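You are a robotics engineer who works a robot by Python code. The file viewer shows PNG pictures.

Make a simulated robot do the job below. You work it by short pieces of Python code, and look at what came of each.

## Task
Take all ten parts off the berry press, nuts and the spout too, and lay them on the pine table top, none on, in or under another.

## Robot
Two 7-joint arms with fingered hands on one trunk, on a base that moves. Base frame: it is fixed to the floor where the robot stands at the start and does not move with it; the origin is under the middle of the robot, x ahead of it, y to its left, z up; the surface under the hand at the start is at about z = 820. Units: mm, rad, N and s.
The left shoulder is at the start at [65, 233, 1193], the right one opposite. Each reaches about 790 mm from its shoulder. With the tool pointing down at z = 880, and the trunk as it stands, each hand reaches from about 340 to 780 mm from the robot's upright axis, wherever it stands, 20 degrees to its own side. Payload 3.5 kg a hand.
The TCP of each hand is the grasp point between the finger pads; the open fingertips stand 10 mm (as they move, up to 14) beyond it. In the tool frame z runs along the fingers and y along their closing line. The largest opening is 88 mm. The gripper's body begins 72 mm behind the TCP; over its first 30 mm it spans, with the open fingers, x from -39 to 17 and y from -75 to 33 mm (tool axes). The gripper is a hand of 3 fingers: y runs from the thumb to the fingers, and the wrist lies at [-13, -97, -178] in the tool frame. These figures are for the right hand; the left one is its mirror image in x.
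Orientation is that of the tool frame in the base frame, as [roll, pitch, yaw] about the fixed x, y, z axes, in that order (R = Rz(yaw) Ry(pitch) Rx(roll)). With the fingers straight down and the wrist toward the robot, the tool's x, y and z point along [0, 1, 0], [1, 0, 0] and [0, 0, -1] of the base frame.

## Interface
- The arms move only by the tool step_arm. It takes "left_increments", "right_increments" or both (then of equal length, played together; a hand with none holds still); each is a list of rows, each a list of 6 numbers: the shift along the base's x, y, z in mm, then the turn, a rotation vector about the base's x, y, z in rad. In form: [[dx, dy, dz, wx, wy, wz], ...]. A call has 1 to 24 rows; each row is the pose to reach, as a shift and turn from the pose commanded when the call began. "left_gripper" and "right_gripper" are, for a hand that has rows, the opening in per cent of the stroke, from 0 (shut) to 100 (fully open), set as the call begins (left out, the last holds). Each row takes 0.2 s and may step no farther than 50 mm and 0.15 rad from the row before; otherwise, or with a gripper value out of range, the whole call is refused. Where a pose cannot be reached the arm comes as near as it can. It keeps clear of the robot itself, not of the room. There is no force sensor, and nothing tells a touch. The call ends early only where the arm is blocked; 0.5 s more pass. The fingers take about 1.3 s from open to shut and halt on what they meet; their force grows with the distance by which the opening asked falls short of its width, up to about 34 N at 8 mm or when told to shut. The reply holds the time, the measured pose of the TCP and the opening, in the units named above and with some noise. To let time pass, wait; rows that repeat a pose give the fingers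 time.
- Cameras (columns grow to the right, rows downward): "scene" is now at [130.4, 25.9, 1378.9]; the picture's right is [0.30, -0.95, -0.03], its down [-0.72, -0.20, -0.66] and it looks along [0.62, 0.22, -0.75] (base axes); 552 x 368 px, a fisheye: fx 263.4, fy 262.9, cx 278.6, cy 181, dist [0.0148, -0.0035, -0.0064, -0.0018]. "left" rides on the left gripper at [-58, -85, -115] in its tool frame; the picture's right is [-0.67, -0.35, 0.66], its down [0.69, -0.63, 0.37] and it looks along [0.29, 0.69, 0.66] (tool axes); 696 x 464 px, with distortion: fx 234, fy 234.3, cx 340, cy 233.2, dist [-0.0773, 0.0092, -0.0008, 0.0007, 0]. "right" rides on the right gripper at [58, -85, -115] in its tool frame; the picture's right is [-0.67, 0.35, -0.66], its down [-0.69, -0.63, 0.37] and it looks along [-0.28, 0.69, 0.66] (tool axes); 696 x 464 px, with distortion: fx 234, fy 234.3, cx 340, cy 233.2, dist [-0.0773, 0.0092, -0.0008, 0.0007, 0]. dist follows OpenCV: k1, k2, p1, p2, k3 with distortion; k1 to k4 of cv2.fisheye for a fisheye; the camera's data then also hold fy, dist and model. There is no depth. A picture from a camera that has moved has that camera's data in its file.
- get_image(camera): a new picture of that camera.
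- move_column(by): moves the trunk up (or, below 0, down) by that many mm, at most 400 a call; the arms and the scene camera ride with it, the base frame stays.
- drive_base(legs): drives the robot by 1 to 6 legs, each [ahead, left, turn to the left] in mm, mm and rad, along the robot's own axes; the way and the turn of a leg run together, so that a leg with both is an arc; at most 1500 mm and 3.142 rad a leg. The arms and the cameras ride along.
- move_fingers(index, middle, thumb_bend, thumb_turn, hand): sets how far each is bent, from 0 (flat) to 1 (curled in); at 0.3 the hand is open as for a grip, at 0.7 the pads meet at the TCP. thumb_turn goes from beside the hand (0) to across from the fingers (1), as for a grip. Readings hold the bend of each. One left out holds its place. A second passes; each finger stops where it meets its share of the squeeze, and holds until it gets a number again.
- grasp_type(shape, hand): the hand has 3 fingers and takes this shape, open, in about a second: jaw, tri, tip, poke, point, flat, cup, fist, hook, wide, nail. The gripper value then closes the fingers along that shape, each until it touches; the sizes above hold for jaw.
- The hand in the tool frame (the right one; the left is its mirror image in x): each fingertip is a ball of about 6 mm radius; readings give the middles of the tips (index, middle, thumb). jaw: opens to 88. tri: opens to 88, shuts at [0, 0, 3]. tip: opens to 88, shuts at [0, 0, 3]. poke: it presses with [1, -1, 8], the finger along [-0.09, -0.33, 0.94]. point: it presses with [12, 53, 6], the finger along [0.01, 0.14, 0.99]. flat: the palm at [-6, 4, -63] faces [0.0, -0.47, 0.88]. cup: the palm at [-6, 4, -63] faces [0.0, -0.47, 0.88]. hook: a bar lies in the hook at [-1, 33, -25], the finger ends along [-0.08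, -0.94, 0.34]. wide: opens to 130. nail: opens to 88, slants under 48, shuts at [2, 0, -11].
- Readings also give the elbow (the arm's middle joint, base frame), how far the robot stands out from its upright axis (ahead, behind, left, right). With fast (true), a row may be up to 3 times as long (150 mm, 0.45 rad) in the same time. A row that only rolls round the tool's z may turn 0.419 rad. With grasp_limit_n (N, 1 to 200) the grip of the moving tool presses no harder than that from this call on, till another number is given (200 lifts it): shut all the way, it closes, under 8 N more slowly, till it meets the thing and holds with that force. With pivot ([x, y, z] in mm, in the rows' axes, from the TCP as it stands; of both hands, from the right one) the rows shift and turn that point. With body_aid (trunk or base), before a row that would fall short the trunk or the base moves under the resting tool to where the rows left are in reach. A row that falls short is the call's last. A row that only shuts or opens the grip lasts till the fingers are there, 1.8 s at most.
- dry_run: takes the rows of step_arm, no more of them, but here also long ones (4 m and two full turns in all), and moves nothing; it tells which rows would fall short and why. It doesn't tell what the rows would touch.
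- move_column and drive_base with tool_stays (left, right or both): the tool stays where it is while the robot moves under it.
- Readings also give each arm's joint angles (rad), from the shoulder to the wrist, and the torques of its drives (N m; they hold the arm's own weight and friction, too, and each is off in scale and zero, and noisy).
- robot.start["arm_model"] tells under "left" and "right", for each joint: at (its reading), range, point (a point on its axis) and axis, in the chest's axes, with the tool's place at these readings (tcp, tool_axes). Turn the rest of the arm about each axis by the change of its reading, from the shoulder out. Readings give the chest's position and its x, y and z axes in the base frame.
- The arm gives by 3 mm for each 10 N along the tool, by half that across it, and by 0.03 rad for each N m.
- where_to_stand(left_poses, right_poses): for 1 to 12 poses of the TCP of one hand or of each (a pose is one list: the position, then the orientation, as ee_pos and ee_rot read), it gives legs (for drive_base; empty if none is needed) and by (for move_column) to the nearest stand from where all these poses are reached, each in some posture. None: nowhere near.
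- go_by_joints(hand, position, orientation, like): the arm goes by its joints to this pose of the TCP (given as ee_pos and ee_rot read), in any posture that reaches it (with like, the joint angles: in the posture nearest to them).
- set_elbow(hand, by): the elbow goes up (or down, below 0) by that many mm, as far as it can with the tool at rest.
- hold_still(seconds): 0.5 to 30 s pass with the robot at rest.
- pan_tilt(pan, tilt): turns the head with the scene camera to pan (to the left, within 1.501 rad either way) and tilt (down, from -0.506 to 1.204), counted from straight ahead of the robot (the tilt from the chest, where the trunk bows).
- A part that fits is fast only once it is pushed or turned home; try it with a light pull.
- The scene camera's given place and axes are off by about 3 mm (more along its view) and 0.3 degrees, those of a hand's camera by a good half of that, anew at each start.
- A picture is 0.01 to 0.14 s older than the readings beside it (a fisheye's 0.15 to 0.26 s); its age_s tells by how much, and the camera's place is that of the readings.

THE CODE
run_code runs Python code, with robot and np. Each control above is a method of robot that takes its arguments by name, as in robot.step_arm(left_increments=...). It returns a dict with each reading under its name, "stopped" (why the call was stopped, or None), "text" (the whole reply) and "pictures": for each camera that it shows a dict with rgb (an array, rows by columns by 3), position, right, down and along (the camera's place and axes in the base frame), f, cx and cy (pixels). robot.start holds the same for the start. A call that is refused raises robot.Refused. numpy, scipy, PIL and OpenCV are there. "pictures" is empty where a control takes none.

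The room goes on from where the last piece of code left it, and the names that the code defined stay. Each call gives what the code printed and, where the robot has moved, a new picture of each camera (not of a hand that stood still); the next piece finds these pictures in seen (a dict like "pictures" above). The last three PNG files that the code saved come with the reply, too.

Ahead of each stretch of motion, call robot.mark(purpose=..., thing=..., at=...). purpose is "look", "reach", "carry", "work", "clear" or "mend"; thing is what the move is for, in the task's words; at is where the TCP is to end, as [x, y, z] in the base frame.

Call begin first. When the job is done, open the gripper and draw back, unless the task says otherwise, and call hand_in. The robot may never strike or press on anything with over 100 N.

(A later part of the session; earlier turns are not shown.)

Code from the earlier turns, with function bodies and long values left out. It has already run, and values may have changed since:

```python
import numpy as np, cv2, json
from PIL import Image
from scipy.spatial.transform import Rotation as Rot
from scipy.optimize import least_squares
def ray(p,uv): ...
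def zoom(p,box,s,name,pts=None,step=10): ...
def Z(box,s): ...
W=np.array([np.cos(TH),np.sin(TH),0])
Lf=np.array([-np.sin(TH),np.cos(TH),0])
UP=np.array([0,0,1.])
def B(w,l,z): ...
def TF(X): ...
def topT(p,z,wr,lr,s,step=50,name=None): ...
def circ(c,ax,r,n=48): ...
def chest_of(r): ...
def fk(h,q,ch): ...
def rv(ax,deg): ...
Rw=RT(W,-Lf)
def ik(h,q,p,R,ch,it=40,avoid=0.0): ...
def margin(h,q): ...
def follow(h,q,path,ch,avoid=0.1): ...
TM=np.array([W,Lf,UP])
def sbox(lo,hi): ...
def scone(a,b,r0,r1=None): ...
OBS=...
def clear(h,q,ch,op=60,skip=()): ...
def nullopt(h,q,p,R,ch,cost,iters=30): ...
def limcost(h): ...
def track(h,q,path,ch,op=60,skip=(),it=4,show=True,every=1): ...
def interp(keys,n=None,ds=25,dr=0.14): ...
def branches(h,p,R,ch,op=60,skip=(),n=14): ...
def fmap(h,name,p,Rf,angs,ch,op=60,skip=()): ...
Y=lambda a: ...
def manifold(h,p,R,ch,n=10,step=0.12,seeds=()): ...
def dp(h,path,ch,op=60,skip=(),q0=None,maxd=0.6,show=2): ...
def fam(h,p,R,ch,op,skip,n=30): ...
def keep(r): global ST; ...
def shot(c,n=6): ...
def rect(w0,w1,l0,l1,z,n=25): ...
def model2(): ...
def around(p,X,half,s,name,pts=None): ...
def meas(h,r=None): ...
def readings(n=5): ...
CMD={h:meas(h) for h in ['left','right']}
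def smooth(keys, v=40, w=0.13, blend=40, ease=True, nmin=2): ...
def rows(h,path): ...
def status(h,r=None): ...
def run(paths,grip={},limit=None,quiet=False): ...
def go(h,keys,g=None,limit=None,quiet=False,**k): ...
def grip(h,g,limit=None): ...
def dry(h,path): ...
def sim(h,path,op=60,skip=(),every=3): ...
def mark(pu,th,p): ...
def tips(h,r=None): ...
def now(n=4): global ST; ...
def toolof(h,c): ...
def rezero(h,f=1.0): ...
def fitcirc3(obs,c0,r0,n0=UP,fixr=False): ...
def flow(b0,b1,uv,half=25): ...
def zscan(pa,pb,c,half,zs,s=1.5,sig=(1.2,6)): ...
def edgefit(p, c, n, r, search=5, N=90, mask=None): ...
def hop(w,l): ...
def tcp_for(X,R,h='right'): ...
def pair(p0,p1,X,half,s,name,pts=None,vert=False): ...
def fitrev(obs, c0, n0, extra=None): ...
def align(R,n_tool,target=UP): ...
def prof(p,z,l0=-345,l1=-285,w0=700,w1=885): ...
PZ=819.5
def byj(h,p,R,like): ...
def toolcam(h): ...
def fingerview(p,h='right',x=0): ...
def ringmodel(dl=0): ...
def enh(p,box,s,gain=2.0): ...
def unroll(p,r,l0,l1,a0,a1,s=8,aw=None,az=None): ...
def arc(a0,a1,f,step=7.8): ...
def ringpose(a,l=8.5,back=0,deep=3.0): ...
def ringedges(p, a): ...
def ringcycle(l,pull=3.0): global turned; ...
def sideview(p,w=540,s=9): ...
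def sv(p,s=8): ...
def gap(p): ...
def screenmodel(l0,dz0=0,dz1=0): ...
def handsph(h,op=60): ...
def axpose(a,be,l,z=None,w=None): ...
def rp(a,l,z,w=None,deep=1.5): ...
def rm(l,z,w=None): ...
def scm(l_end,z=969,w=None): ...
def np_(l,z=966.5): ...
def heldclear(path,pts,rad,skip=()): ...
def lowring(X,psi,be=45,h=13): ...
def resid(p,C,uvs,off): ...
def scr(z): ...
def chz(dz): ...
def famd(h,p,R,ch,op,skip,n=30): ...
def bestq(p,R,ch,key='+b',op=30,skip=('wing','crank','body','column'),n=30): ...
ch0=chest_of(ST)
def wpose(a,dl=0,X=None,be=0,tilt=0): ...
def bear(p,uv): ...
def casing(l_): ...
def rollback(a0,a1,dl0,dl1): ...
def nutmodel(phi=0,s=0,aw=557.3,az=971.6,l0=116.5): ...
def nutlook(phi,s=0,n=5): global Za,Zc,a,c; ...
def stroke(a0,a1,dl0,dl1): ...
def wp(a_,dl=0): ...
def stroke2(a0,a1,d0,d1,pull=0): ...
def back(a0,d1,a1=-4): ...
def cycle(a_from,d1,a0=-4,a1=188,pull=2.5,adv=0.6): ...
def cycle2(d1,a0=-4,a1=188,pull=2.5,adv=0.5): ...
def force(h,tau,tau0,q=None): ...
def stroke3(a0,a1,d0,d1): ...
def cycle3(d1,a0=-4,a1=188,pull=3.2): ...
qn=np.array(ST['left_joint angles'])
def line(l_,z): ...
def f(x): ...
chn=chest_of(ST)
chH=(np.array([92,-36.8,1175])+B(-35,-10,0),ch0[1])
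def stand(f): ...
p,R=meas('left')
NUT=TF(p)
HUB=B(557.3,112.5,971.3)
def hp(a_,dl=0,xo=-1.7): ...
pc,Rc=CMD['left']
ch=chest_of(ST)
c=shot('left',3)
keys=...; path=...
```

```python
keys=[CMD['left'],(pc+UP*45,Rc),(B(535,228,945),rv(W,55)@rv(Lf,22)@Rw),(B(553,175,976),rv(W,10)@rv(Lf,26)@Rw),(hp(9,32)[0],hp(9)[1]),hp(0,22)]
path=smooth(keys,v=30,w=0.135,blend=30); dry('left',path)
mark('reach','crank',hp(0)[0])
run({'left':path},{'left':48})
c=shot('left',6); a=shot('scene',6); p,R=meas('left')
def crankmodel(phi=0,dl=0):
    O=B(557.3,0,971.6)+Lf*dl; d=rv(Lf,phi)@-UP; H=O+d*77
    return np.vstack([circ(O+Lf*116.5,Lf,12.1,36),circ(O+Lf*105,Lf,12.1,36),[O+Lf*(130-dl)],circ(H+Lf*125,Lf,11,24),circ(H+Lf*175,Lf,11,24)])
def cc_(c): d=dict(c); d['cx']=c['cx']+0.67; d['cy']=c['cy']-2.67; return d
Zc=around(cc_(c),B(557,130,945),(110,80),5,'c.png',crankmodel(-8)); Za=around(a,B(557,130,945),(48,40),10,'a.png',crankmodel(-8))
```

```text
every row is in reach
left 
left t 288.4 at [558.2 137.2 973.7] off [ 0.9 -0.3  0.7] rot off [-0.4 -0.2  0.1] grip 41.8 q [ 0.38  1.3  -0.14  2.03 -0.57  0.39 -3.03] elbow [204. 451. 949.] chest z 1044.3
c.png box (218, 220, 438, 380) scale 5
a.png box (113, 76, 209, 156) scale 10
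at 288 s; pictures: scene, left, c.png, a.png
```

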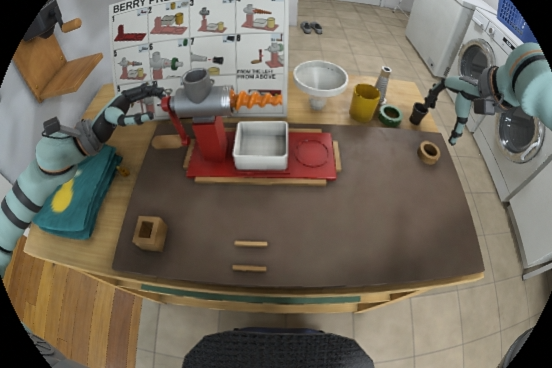

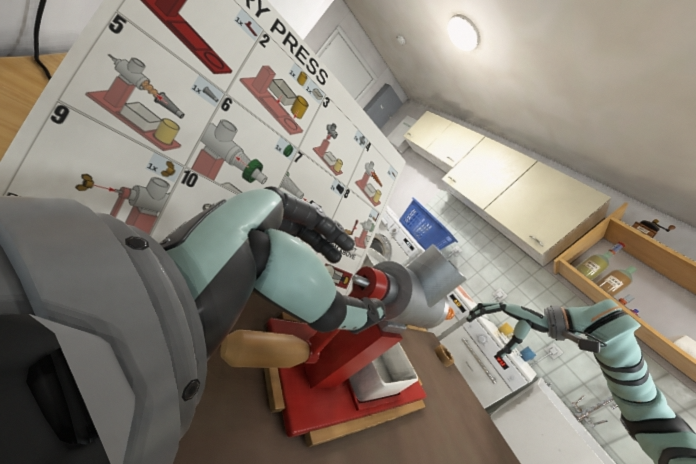

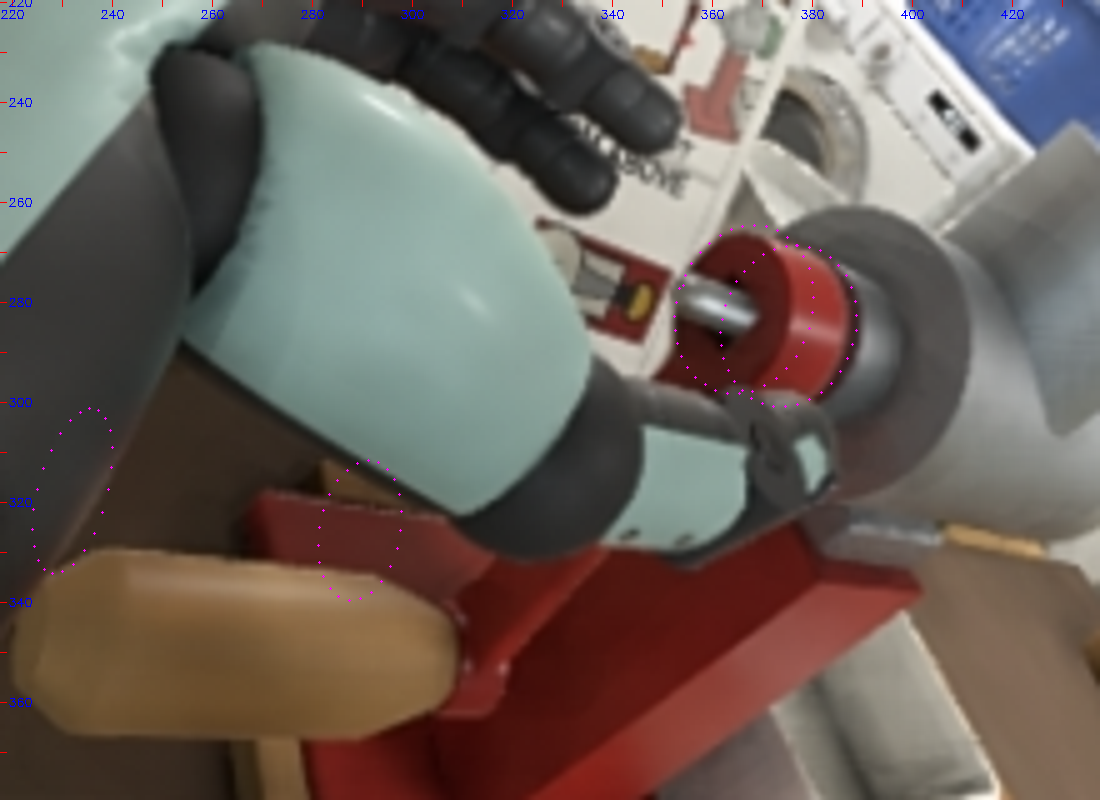

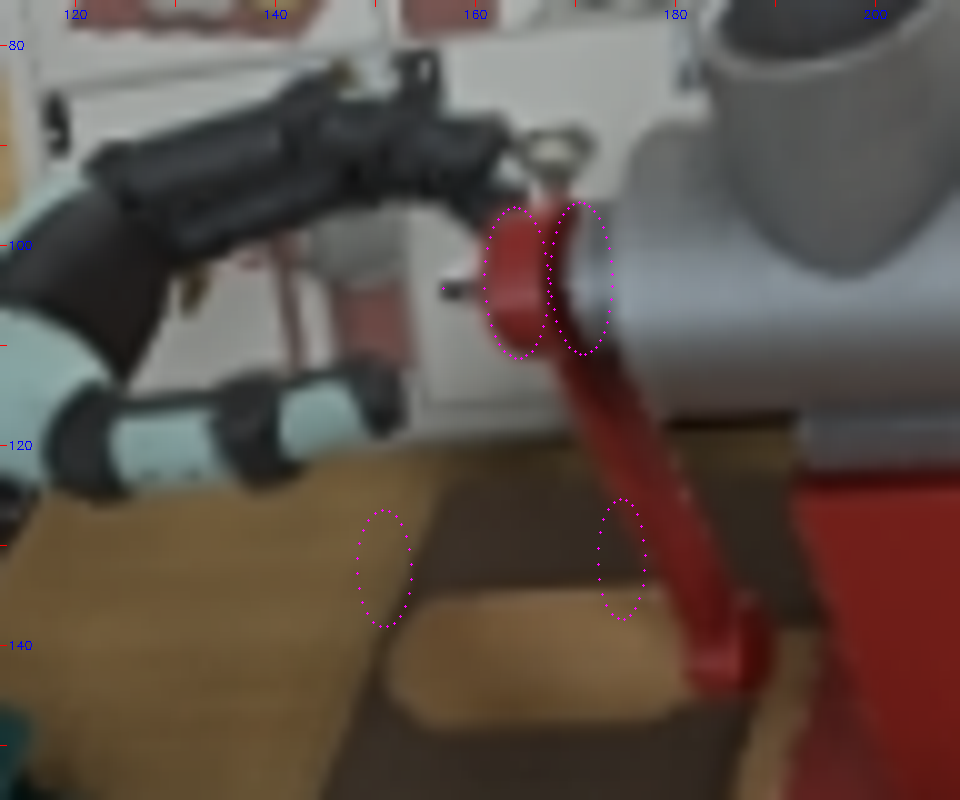

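```python
def f(x):
    O=B(557.3,0,971.6); d=rv(Lf,x[0])@-UP; H=O+d*x[1]; r=[]
    for p_,uvs in ((cc_(c),[Zc(130,550),Zc(350,572),Zc(130,738),Zc(350,738)]),(a,[Za(500,592),Za(640,587),Za(500,730),Za(640,722)])):
        for uv in uvs:
            v=ray(p_,uv); nrm=np.cross(v,Lf); nrm/=np.linalg.norm(nrm); r.append(abs((H-p_['position'])@nrm)-x[2])
    return r
s=least_squares(f,[0,88,11]); print(s.x.round(1),s.fun.round(1))
PHC,CL,HR=s.x; H=B(557.3,0,971.6)+rv(Lf,PHC)@-UP*CL
def onl(p_,uv,X):
    v=ray(p_,uv); A=np.c_[v,-Lf]; t=np.linalg.lstsq(A,X-p_['position'],rcond=None)[0]; return round(t[1],1)
print('end',onl(a,Za(388,665),H),onl(cc_(c),Zc(30,640),H),'root',onl(a,Za(688,655),H),'boss end',onl(a,Za(760,650),H))
print(ST['left_joint angles'], robot.start['arm_model']['left'].keys() if isinstance(robot.start['arm_model']['left'],dict) else '')
print(str(robot.start['arm_model']['left'])[:900])
```

```text
[ 5.1 83.1 12.1] [-0.4 -0.2 -0.3 -0.1  0.3  0.4  0.7 -0.3]
end 170.5 177.9 root 108.8 boss end 94.9
[0.379, 1.299, -0.143, 2.028, -0.571, 0.389, -3.03] dict_keys(['at', 'range', 'point', 'axis', 'slides', 'tcp', 'tool_axes'])
{'at': [1.86436, 1.54374, -0.79831, 2.01516, 2.50786, -2.20435, 1.74498], 'range': [[-1.15192, 2.96706], [-0.40143, 2.56563], [-2.56563, 2.56563], [0.03491, 2.51327], [-2.86234, 2.86234], [-2.86234, 2.86234], [-3.00197, 3.00197]], 'point': [[37.0, 172.0, 1.1], [56.0, 231.8, 25.7], [83.7, 311.0, 59.2], [161.2, 482.1, 159.1], [199.4, 425.3, 226.3], [252.0, 268.5, 328.4], [289.9, 268.5, 288.7]], 'axis': [[0.0008, -0.9551, -0.2964], [-0.2916, -0.2837, 0.9135], [-0.3066, -0.8769, -0.3702], [0.8412, -0.0676, -0.5365], [-0.2704, 0.8066, -0.5257], [-0.9623, 0.1495, -0.2271], [-0.6905, -0.0002, 0.7233]], 'slides': [False, False, False, False, False, False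, False], 'tcp': [368.9, 255.8, 163.1], 'tool_axes': [[-0.0006, 1.0, -0.0003], [0.9932, 0.0006, 0.1161], [0.1161, -0.0002, -0.9932]]}
at 288 s; pictures: none, as the robot has not moved
```

```python
HUB=B(557.0,113.0,970.3)
path=smooth([CMD['left'],hp(0)],v=11); dry('left',path)
run({'left':path})
grip('left',0,22)
c=shot('left',6); a=shot('scene',6); p,R=meas('left')
T=np.array([p+R@np.array(t) for t in ST['left_fingertips']]); print(ST['left_fingertips'],(T@TM.T-[557.3,0,971.6]).round(1).tolist(),ST['left_joint torques'])
def crankmodel(phi=5,dl=0):
    O=B(557.3,0,971.6)+Lf*dl; d=rv(Lf,phi)@-UP; H=O+d*83
    return np.vstack([circ(O+Lf*117,Lf,12.1,36),circ(O+Lf*106,Lf,12.1,36),[O+Lf*(130-dl)],circ(H+Lf*122,Lf,12,24),circ(H+Lf*168,Lf,12,24)])
Zc=around(cc_(c),B(557,120,950),(100,70),5.5,'c.png',crankmodel()); Za=around(a,B(557,130,945),(48,40),10,'a.png',crankmodel())
```

```text
every row is in reach
left 
left t 289.8 at [557.4 116.9 973.2] off [0.4 0.9 1.2] rot off [-0.5 -0.1  0.1] grip 41.8 q [ 0.42  1.26 -0.18  2.07 -0.74  0.33 -2.85] elbow [214. 447. 938.] chest z 1042.6
left t 291.7 at [557.3 116.7 973.3] off [0.3 0.7 1.3] rot off [-0.5 -0.1  0.1] grip 18.3 q [ 0.42  1.26 -0.18  2.07 -0.74  0.33 -2.85] elbow [214. 447. 938.] chest z 1042.6
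[[-4.7, 13.7, 3.3], [10.4, 15.4, 2.7], [-0.6, -14.6, 1.5]] [[13.7, 113.5, 6.4], [15.4, 113.9, -8.7], [-14.6, 115.2, 2.3]] [8.48, 8.06, 4.17, 0.8, -0.01, 0.12, -0.14]
c.png box (222, 222, 422, 362) scale 5.5
a.png box (113, 75, 209, 155) scale 10
at 292 s; pictures: scene, left, c.png, a.png
```

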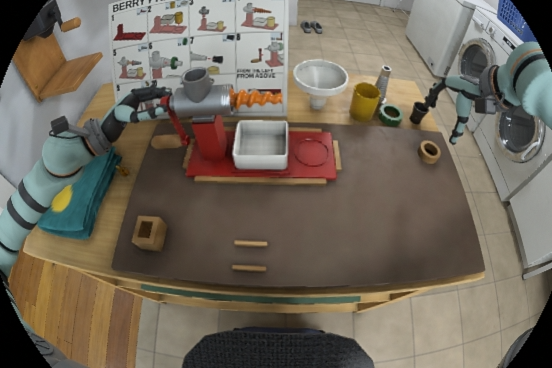

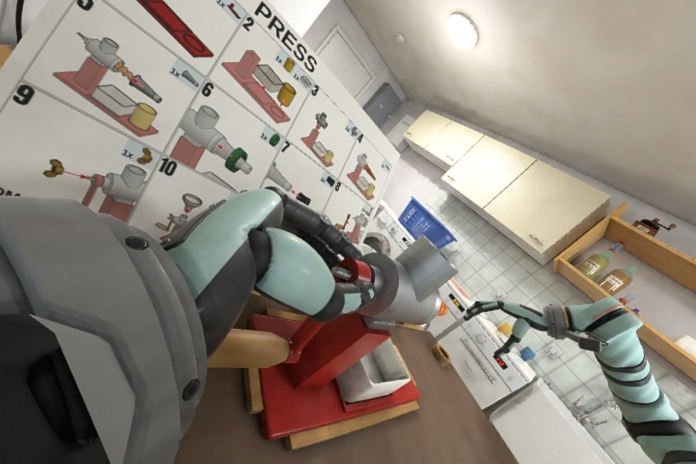

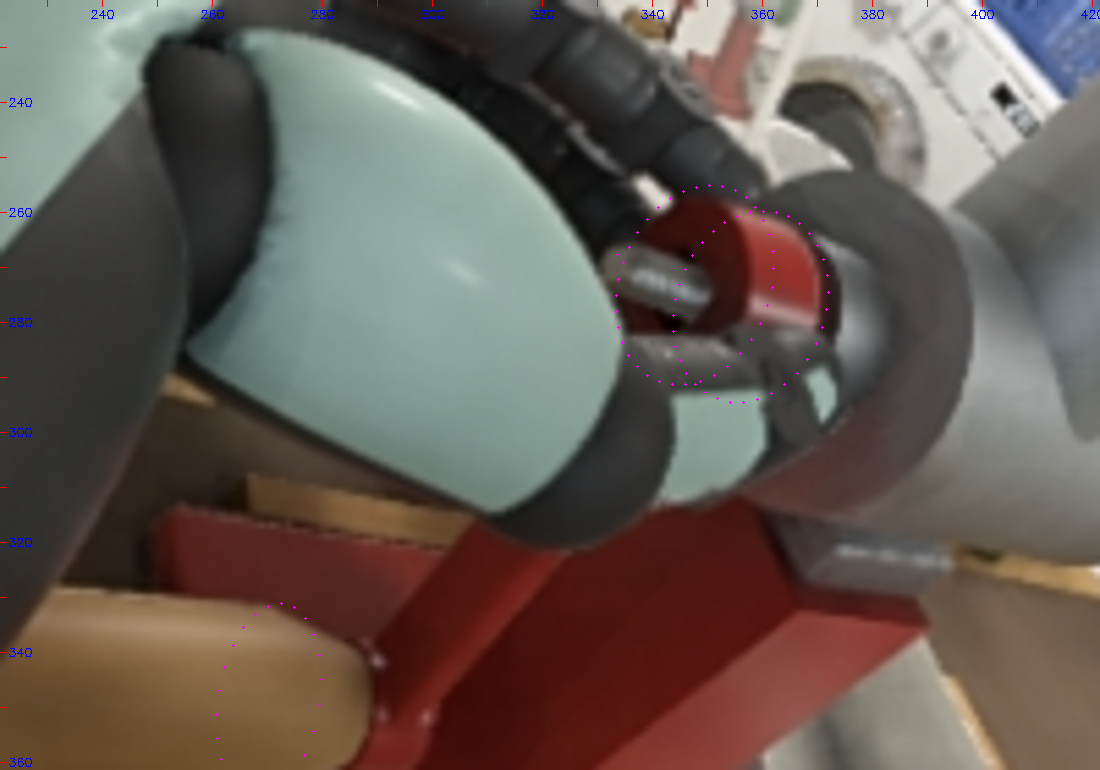

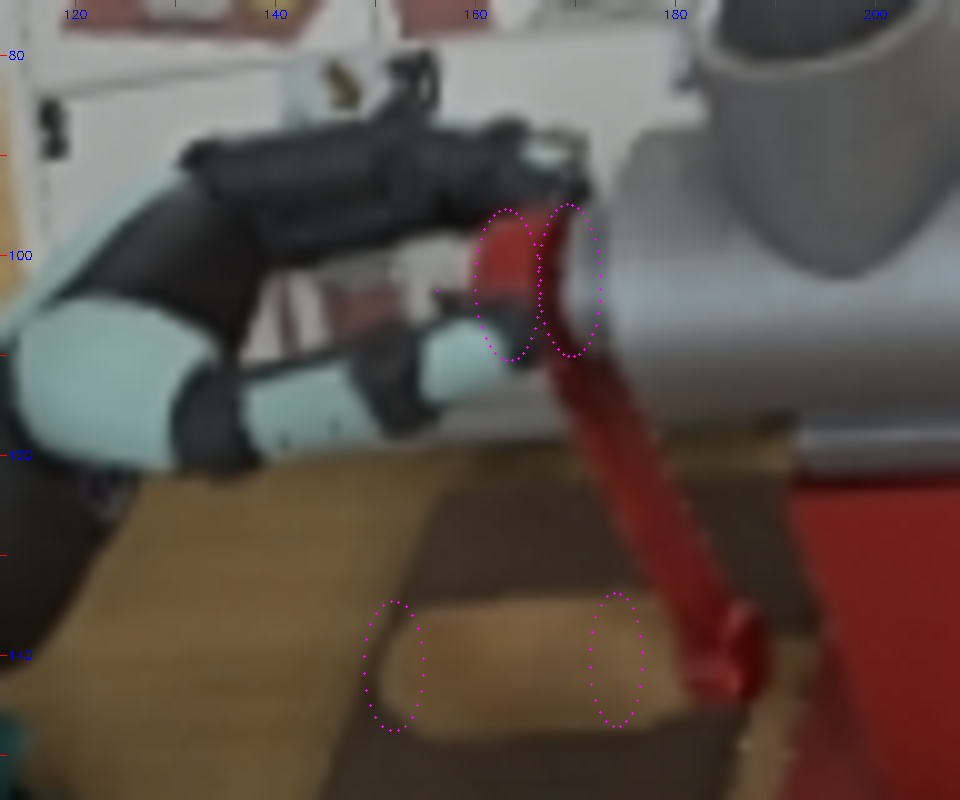

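```python
tq0=ST['left_joint torques']; p,R=meas('left'); hubT=R.T@(B(557.3,106.5,971.6)-p); dT=R.T@(rv(Lf,5)@-UP); nT=R.T@Lf
pc,Rc=CMD['left']
mark('work','crank',pc+Lf*32)
run({'left':[(pc+Lf*d_,Rc) for d_ in (1.5,4,7,10)]}); print(force('left',ST['left_joint torques'],tq0)[0],ST['left_fingertips'])
c=shot('left',4); a=shot('scene',4)
Zc=around(cc_(c),B(557,125,950),(100,70),5.5,'c.png',crankmodel(5,10)); Za=around(a,B(557,130,945),(48,40),10,'a.png',crankmodel(5,10))
```

```text
left t 292.9 at [556.6 126.5 973.7] off [-0.4  0.5  1.7] rot off [-0.5 -0.1  0.1] grip 18.4 q [ 0.39  1.22 -0.11  2.05 -0.86  0.4  -2.78] elbow [209. 443. 926.] chest z 1042.6
[ 2.9 -2.6  1.8] [[-4.7, 13.7, 3.3], [8.9, 14.9, 3.3], [0.1, -14.8, 2.3]]
c.png box (227, 224, 427, 364) scale 5.5
a.png box (113, 75, 209, 155) scale 10
at 293 s; pictures: scene, left, c.png, a.png
```

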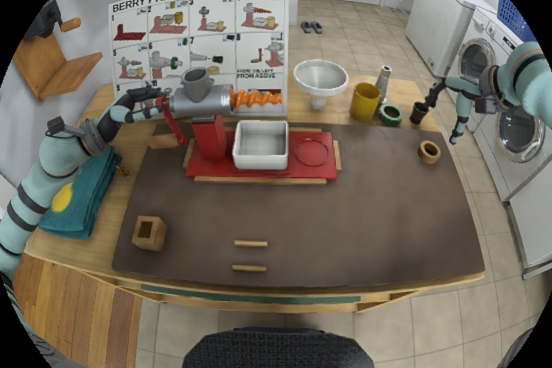

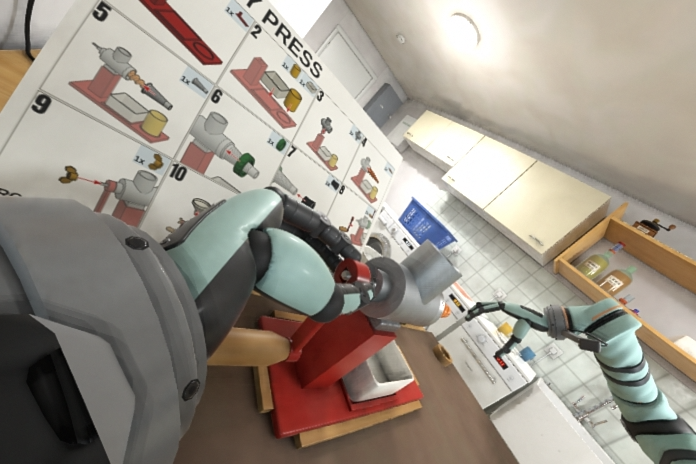

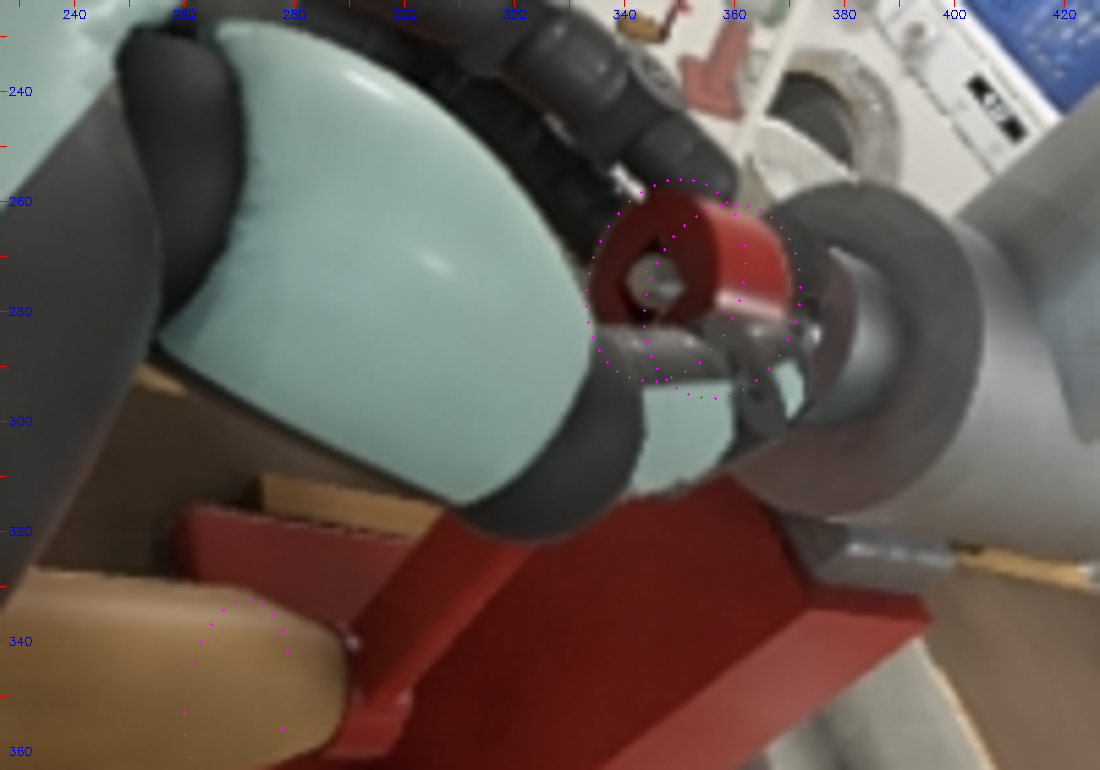

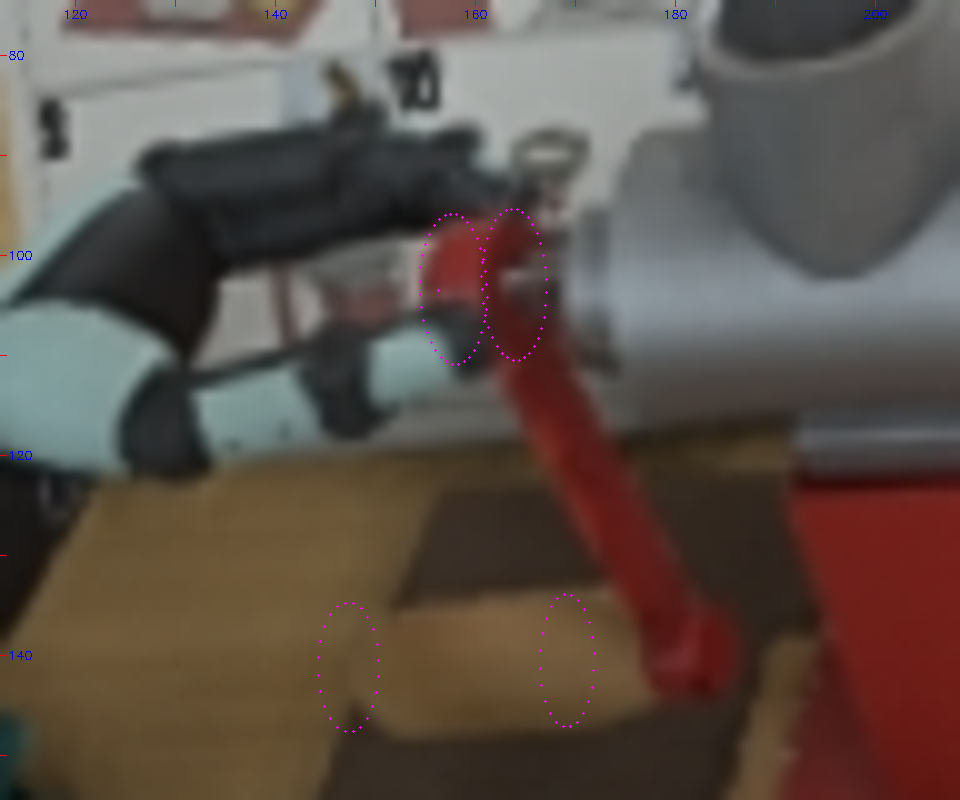

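```python
ch=chest_of(ST); qn=np.array(ST['left_joint angles']); pc,Rc=CMD['left']
cpts=[hubT+nT*5]+[hubT+dT*s_+nT*4 for s_ in (20,40,60,83)]+[hubT+dT*83+nT*s_ for s_ in (25,45,60)]
def cpose(X,psi): R_=Y(psi); return X-R_@hubT,R_
for psi in (60,68,75):
    pq,Rq=cpose(B(472,243,PZ),psi)
    k1=(pc+Lf*24,Rc); k2=(B(548,185,990),rv(W,18)@rv(Lf,22)@Rw); k3=(B(520,225,975),rv(W,58)@rv(Lf,psi*0.7)@Rw); k4=(pq+UP*85,Rq)
    path=smooth([CMD['left'],k1,k2,k3,k4,(pq+UP*8,Rq)],v=30,w=0.13,blend=24)
    Q,E=follow('left',qn,path,ch)
    print(psi,len(path),'A err',E.max().round(4),'m',min(margin('left',x).min() for x in Q).round(2),Q[-1].round(2),TF(fk('left',Q[-1],ch)[2][3]).round(),min(clear('left',x,ch,24,('table','wing','crank'))[0] for x in Q[3:]),min(heldclear(path[4:],cpts,12,('table','wing','crank'))))
    i=[j for j,(p_,R_) in enumerate(path) if np.linalg.norm(p_-k3[0])<18][0]
    q=Q[i]
    for f_ in (.25,.5,.75,1): q,e=ik('left',q,*path[i],stand(f_),avoid=.1)
    Q2,E2=follow('left',q,path[i:],stand(1))
    print('   B err',E2.max().round(4),'m',min(margin('left',x).min() for x in Q2).round(2),Q2[-1].round(2),TF(fk('left',Q2[-1],stand(1))[2][3]).round(),min(clear('left',x,stand(1),24,('table','wing','crank'))[0] for x in Q2))
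    if psi==68: dry('left',path[:24]); pathA=path
```

```text
60 20 A err 0.0001 m 0.03 [-0.53  2.54  0.57  2.3  -2.26  1.45 -1.07] [ 300.  336. 1216.] (5, 'mat', 10) (-2, 'shirt', 15)
   B err 0.4278 m 0.0 [-1.15  2.57  0.77  1.94 -2.47  1.28 -0.84] [ 277.  354. 1290.] (45, 'shirt', 5)
68 20 A err 0.0002 m 0.0 [-0.57  2.57  0.62  2.25 -2.19  1.51 -1.02] [ 308.  329. 1214.] (5, 'mat', 10) (9, 'shirt', 14)
   B err 0.4608 m 0.0 [-1.15  2.57  0.79  1.91 -2.37  1.32 -0.81] [ 277.  354. 1290.] (49, 'shirt', 5)
every row is in reach
left 
75 21 A err 0.0005 m 0.0 [-0.63  2.57  0.69  2.21 -2.16  1.6  -1.  ] [ 315.  330. 1206.] (4, 'mat', 10) (16, 'mat', 16)
   B err 0.488 m 0.0 [-1.15  2.57  0.8   1.87 -2.29  1.36 -0.77] [ 277.  354. 1290.] (51, 'shirt', 5)
at 293 s; pictures: scene
```

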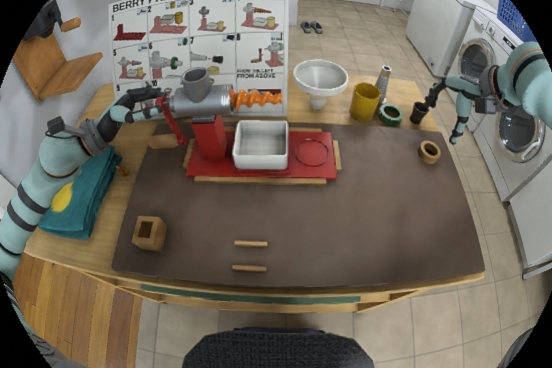

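```python
res=[]
for psi in (68,):
  for wq in (472,484):
    pq,Rq=cpose(B(wq,243,PZ),psi)
    for a2,b2,a3,b3,X3 in ((45,8,65,50,B(540,210,965)),(55,8,70,45,B(545,205,950)),(60,10,75,60,B(540,225,925)),(70,15,75,70,B(545,235,910))):
        k1=(pc+Lf*24,Rc); k2=(B(556,170,978),rv(W,b2)@rv(Lf,a2)@Rw); k3=(X3,rv(W,b3)@rv(Lf,a3)@Rw); k4=(pq+UP*55,Rq)
        path=smooth([CMD['left'],k1,k2,k3,k4,(pq+UP*8,Rq)],v=30,w=0.13,blend=24)
        Q,E=follow('left',qn,path,ch)
        print(psi,wq,a2,len(path),'err',E.max().round(4),'m',min(margin('left',x).min() for x in Q[3:]).round(2),Q[-1].round(2),TF(fk('left',Q[-1],ch)[2][3]).round(),min(clear('left',x,ch,24,('table','wing','crank','mat','shirt'))[0] for x in Q[3:]),min(heldclear(path[4:],cpts,12,('table','wing','crank'))))
```

```text
68 472 45 22 err 0.0001 m 0.0 [ 1.56  1.47 -1.38  2.38 -2.86  2.32 -1.53] [ 318.  414. 1086.] (12, 'nut', 0) (9, 'shirt', 16)
68 472 55 23 err 0.0001 m 0.02 [ 1.59  1.47 -1.41  2.38 -2.85  2.3  -1.52] [ 318.  413. 1090.] (12, 'nut', 0) (9, 'shirt', 17)
68 472 60 23 err 0.0001 m 0.03 [ 1.61  1.47 -1.44  2.38 -2.83  2.28 -1.5 ] [ 318.  412. 1092.] (12, 'nut', 0) (9, 'shirt', 17)
68 472 70 24 err 0.0001 m 0.05 [ 1.65  1.48 -1.48  2.38 -2.81  2.26 -1.48] [ 319.  411. 1097.] (12, 'nut', 0) (9, 'shirt', 18)
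68 484 45 22 err 0.0001 m 0.01 [ 1.57  1.45 -1.39  2.34 -2.86  2.3  -1.55] [ 322.  411. 1086.] (1, 'nut', 0) (7, 'nut', 16)
68 484 55 23 err 0.0001 m 0.03 [ 1.6   1.46 -1.42  2.34 -2.84  2.28 -1.53] [ 323.  410. 1089.] (1, 'nut', 0) (7, 'nut', 17)
68 484 60 23 err 0.0001 m 0.04 [ 1.62  1.46 -1.45  2.34 -2.82  2.26 -1.52] [ 323.  409. 1092.] (1, 'nut', 0) (7, 'nut', 17)
68 484 70 24 err 0.0001 m 0.06 [ 1.66  1.46 -1.49  2.34 -2.8   2.24 -1.49] [ 324.  408. 1096.] (1, 'nut', 0) (7, 'nut', 18)
at 293 s; pictures: none, as the robot has not moved
```

```python
pq,Rq=cpose(B(473,243,PZ),68)
k1=(pc+Lf*24,Rc); k2=(B(556,170,978),rv(W,10)@rv(Lf,55)@Rw); k3=(B(535,222,945),rv(W,58)@rv(Lf,72)@Rw); k4=(pq+UP*60,Rq)
path=[(pc+Lf*5,Rc),(pc+Lf*12,Rc)]+smooth([(pc+Lf*12,Rc),k1,k2,k3,k4,(pq+UP*25,Rq)],v=30,w=0.135,blend=20)
print(len(path)); Q=sim('left',path,24,skip=('table','wing','crank'),every=3); print(heldclear(path,cpts,12,('table','wing','crank')))
print(robot.dry_run(left_increments=rows('left',path[:24]))['text'][:700])
```

```text
23
[557. 131. 972.] [ 0.37  1.2  -0.08  2.03 -0.88  0.45 -2.8 ] m0.20  [207. 440. 921.] [(21, 'body', 0), (31, 'shirt', 28)]
[557. 154. 973.] [ 0.33  1.33 -0.04  2.02 -0.91  0.5  -2.61] m0.39  [199. 454. 958.] [(44, 'body', 0), (60, 'shirt', 28)]
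[556. 162. 976.] [ 0.46  1.64 -0.2   2.01 -0.88  0.59 -2.21] m0.50  [ 208.  461. 1051.] [(51, 'body', 10), (52, 'wall', 27)]
[556. 170. 978.] [ 0.83  1.7  -0.48  1.93 -1.09  0.98 -1.89] m0.58  [ 228.  454. 1079.] [(46, 'wall', 27), (59, 'body', 10)]
[547. 193. 963.] [ 1.11  1.72 -0.63  1.98 -1.57  1.35 -1.65] m0.53  [ 239.  448. 1097.] [(57, 'wall', 26), (76, 'body', 10)]
[537. 216. 948.] [ 1.37  1.62 -0.81  2.02 -2.04  1.85 -1.64] m0.50  [ 272.  436. 1099.] [(52, 'wall', 36), (86, 'shirt', 7)]
[502. 233. 915.] [ 1.55  1.58 -1.05  2.23 -2.47  2.18 -1.66] m0.28  [ 289.  426. 1106.] [(45, 'wall', 36), (59, 'shirt', 5)]
[475. 242. 864.] [ 1.63  1.5  -1.36  2.39 -2.82  2.37 -1.6 ] m0.04  [ 313.  415. 1099.] [(20, 'shirt', 6), (21, 'nut', 0)]
[475. 242. 855.] [ 1.62  1.49 -1.39  2.38 -2.83  2.34 -1.57] m0.04  [ 315.  414. 1097.] [(14, 'nut', 0), (14, 'shirt', 6)]
least (14, 'nut', 0)
[(13, 'body', 0), (20, 'body', 1), (32, 'body', 2), (36, 'body', 3), (39, 'body', 4), (42, 'body', 5), (45, 'body', 6), (47, 'body', 7), (50, 'body', 8), (53, 'body', 9), (61, 'body', 10), (69, 'body', 11), (77, 'body', 12), (83, 'sq', 13), (86, 'mat', 14), (86, 'shirt', 15), (78, 'shirt', 16), (64, 'shirt', 17), (51, 'shirt', 18), (38, 'shirt', 19), (22, 'shirt', 20), (14, 'shirt', 21), (13, 'shirt', 22)]
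every row is in reach
left fingertips at the last pose, as now bent (base frame): [[399.0, 373.0, 853.0], [385.0, 377.0, 853.0], [390.0, 346.0, 854.0]]
at 293 s; pictures: scene
```

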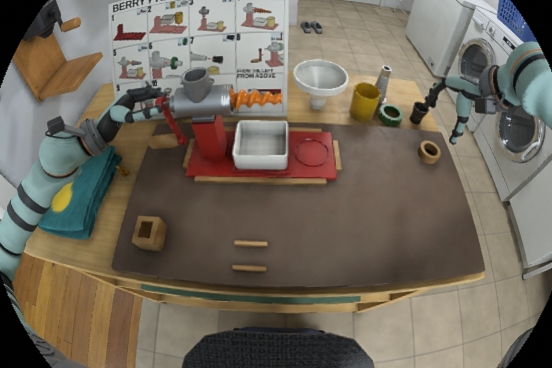

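```python
mark('carry','crank',pq)
run({'left':path}); print(ST['left_fingertips'],ST['left_joint torques'])
c=shot('left',6); a=shot('scene',6); p,R=meas('left')
def crankpts(p,R):
    O=p+R@hubT; n=R@nT; d=R@dT
    return np.vstack([circ(O,n,12.1,24),circ(O+n*11,n,12.1,24),circ(O+d*83+n*15,n,12,24),circ(O+d*83+n*60,n,12,24)])
pts=crankpts(p,R)
Zc=around(cc_(c),p+R@(hubT+dT*40),(170,130),3,'c.png',pts); Za=around(a,p+R@(hubT+dT*40),(60,55),9,'a.png',pts)
```

```text
left t 297.9 at [473.1 241.5 855.6] off [-1.6 -0.9  0.9] rot off [-0.  -0.1 -0.1] grip 0.1 q [ 1.7   1.49 -1.47  2.4  -2.79  2.3  -1.52] elbow [ 314.  414. 1108.] chest z 1043.1
[[-5.9, 1.3, 1.7], [7.8, 2.4, 2.7], [1.0, 2.1, 0.4]] [11.64, 3.6, 4.24, -0.54, -0.1, -0.03, 0.0]
c.png box (152, 184, 492, 444) scale 3
a.png box (46, 151, 166, 261) scale 9
at 298 s; pictures: scene, left, c.png, a.png
```

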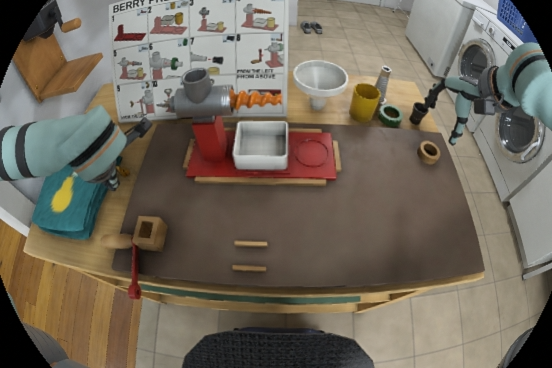

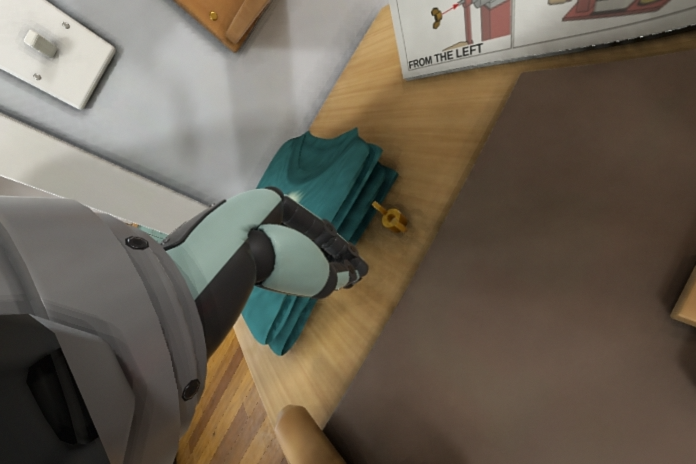

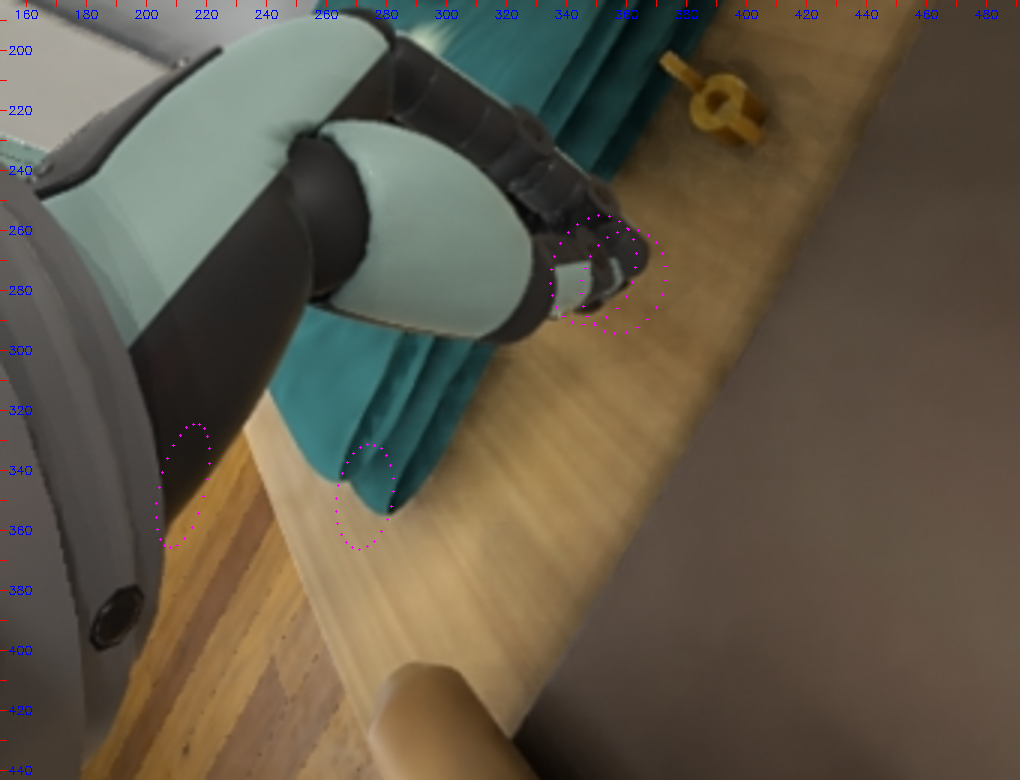

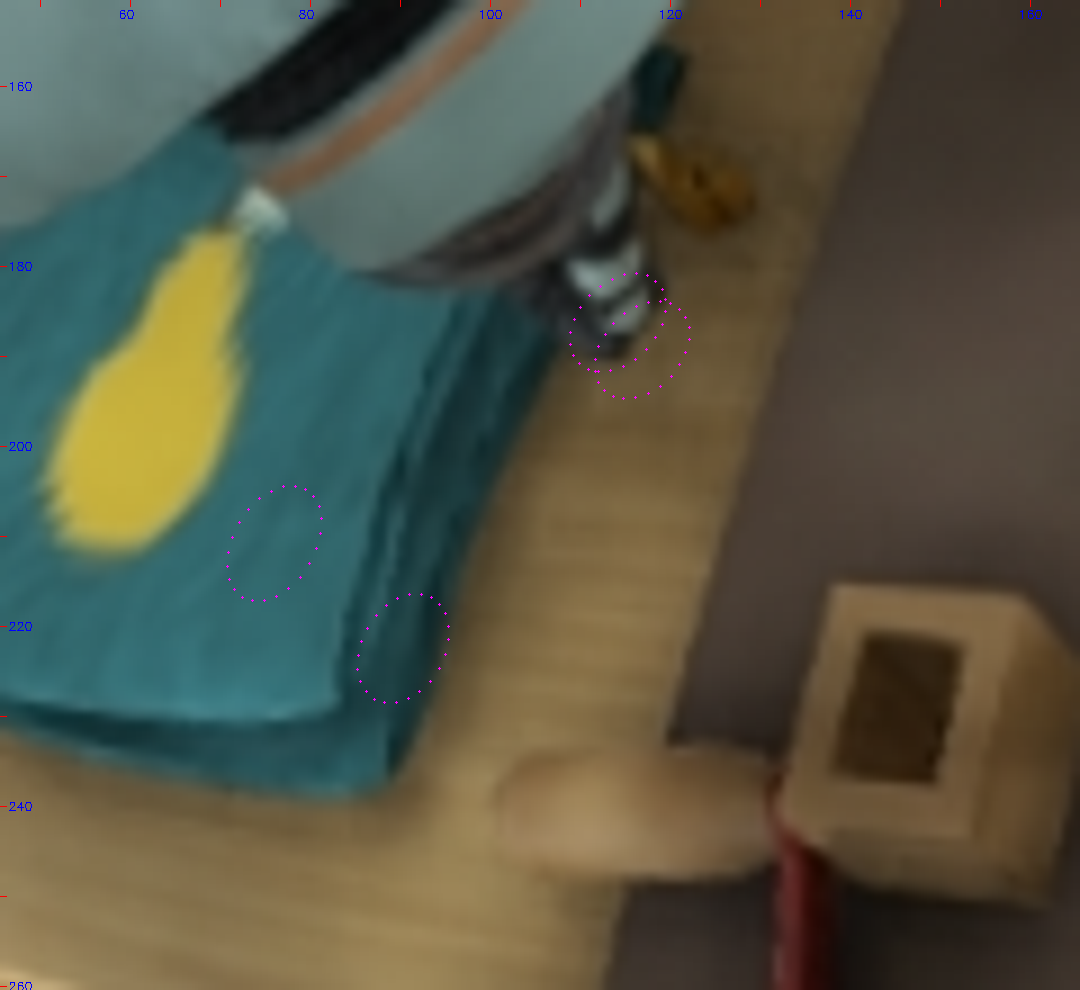

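```python
a=shot('scene',10); c=shot('left',10); b=shot('right',6)
Za=zoom(a,(85,205,185,310),10,'a.png'); Za=Z((85,205),10)
zoom(c,(240,370,400,464),6,'c.png'); Zc=Z((240,370),6)
i1=topT(a,845,(260,460),(100,300),4,20); Image.fromarray(i1).save('t.png')
print(TF(a['position']),TF(c['position']))
```

```text
[ 255.1  -72.1 1223.7] [494.3 139.3 970.9]
at 298 s; pictures: a.png, c.png, t.png
```

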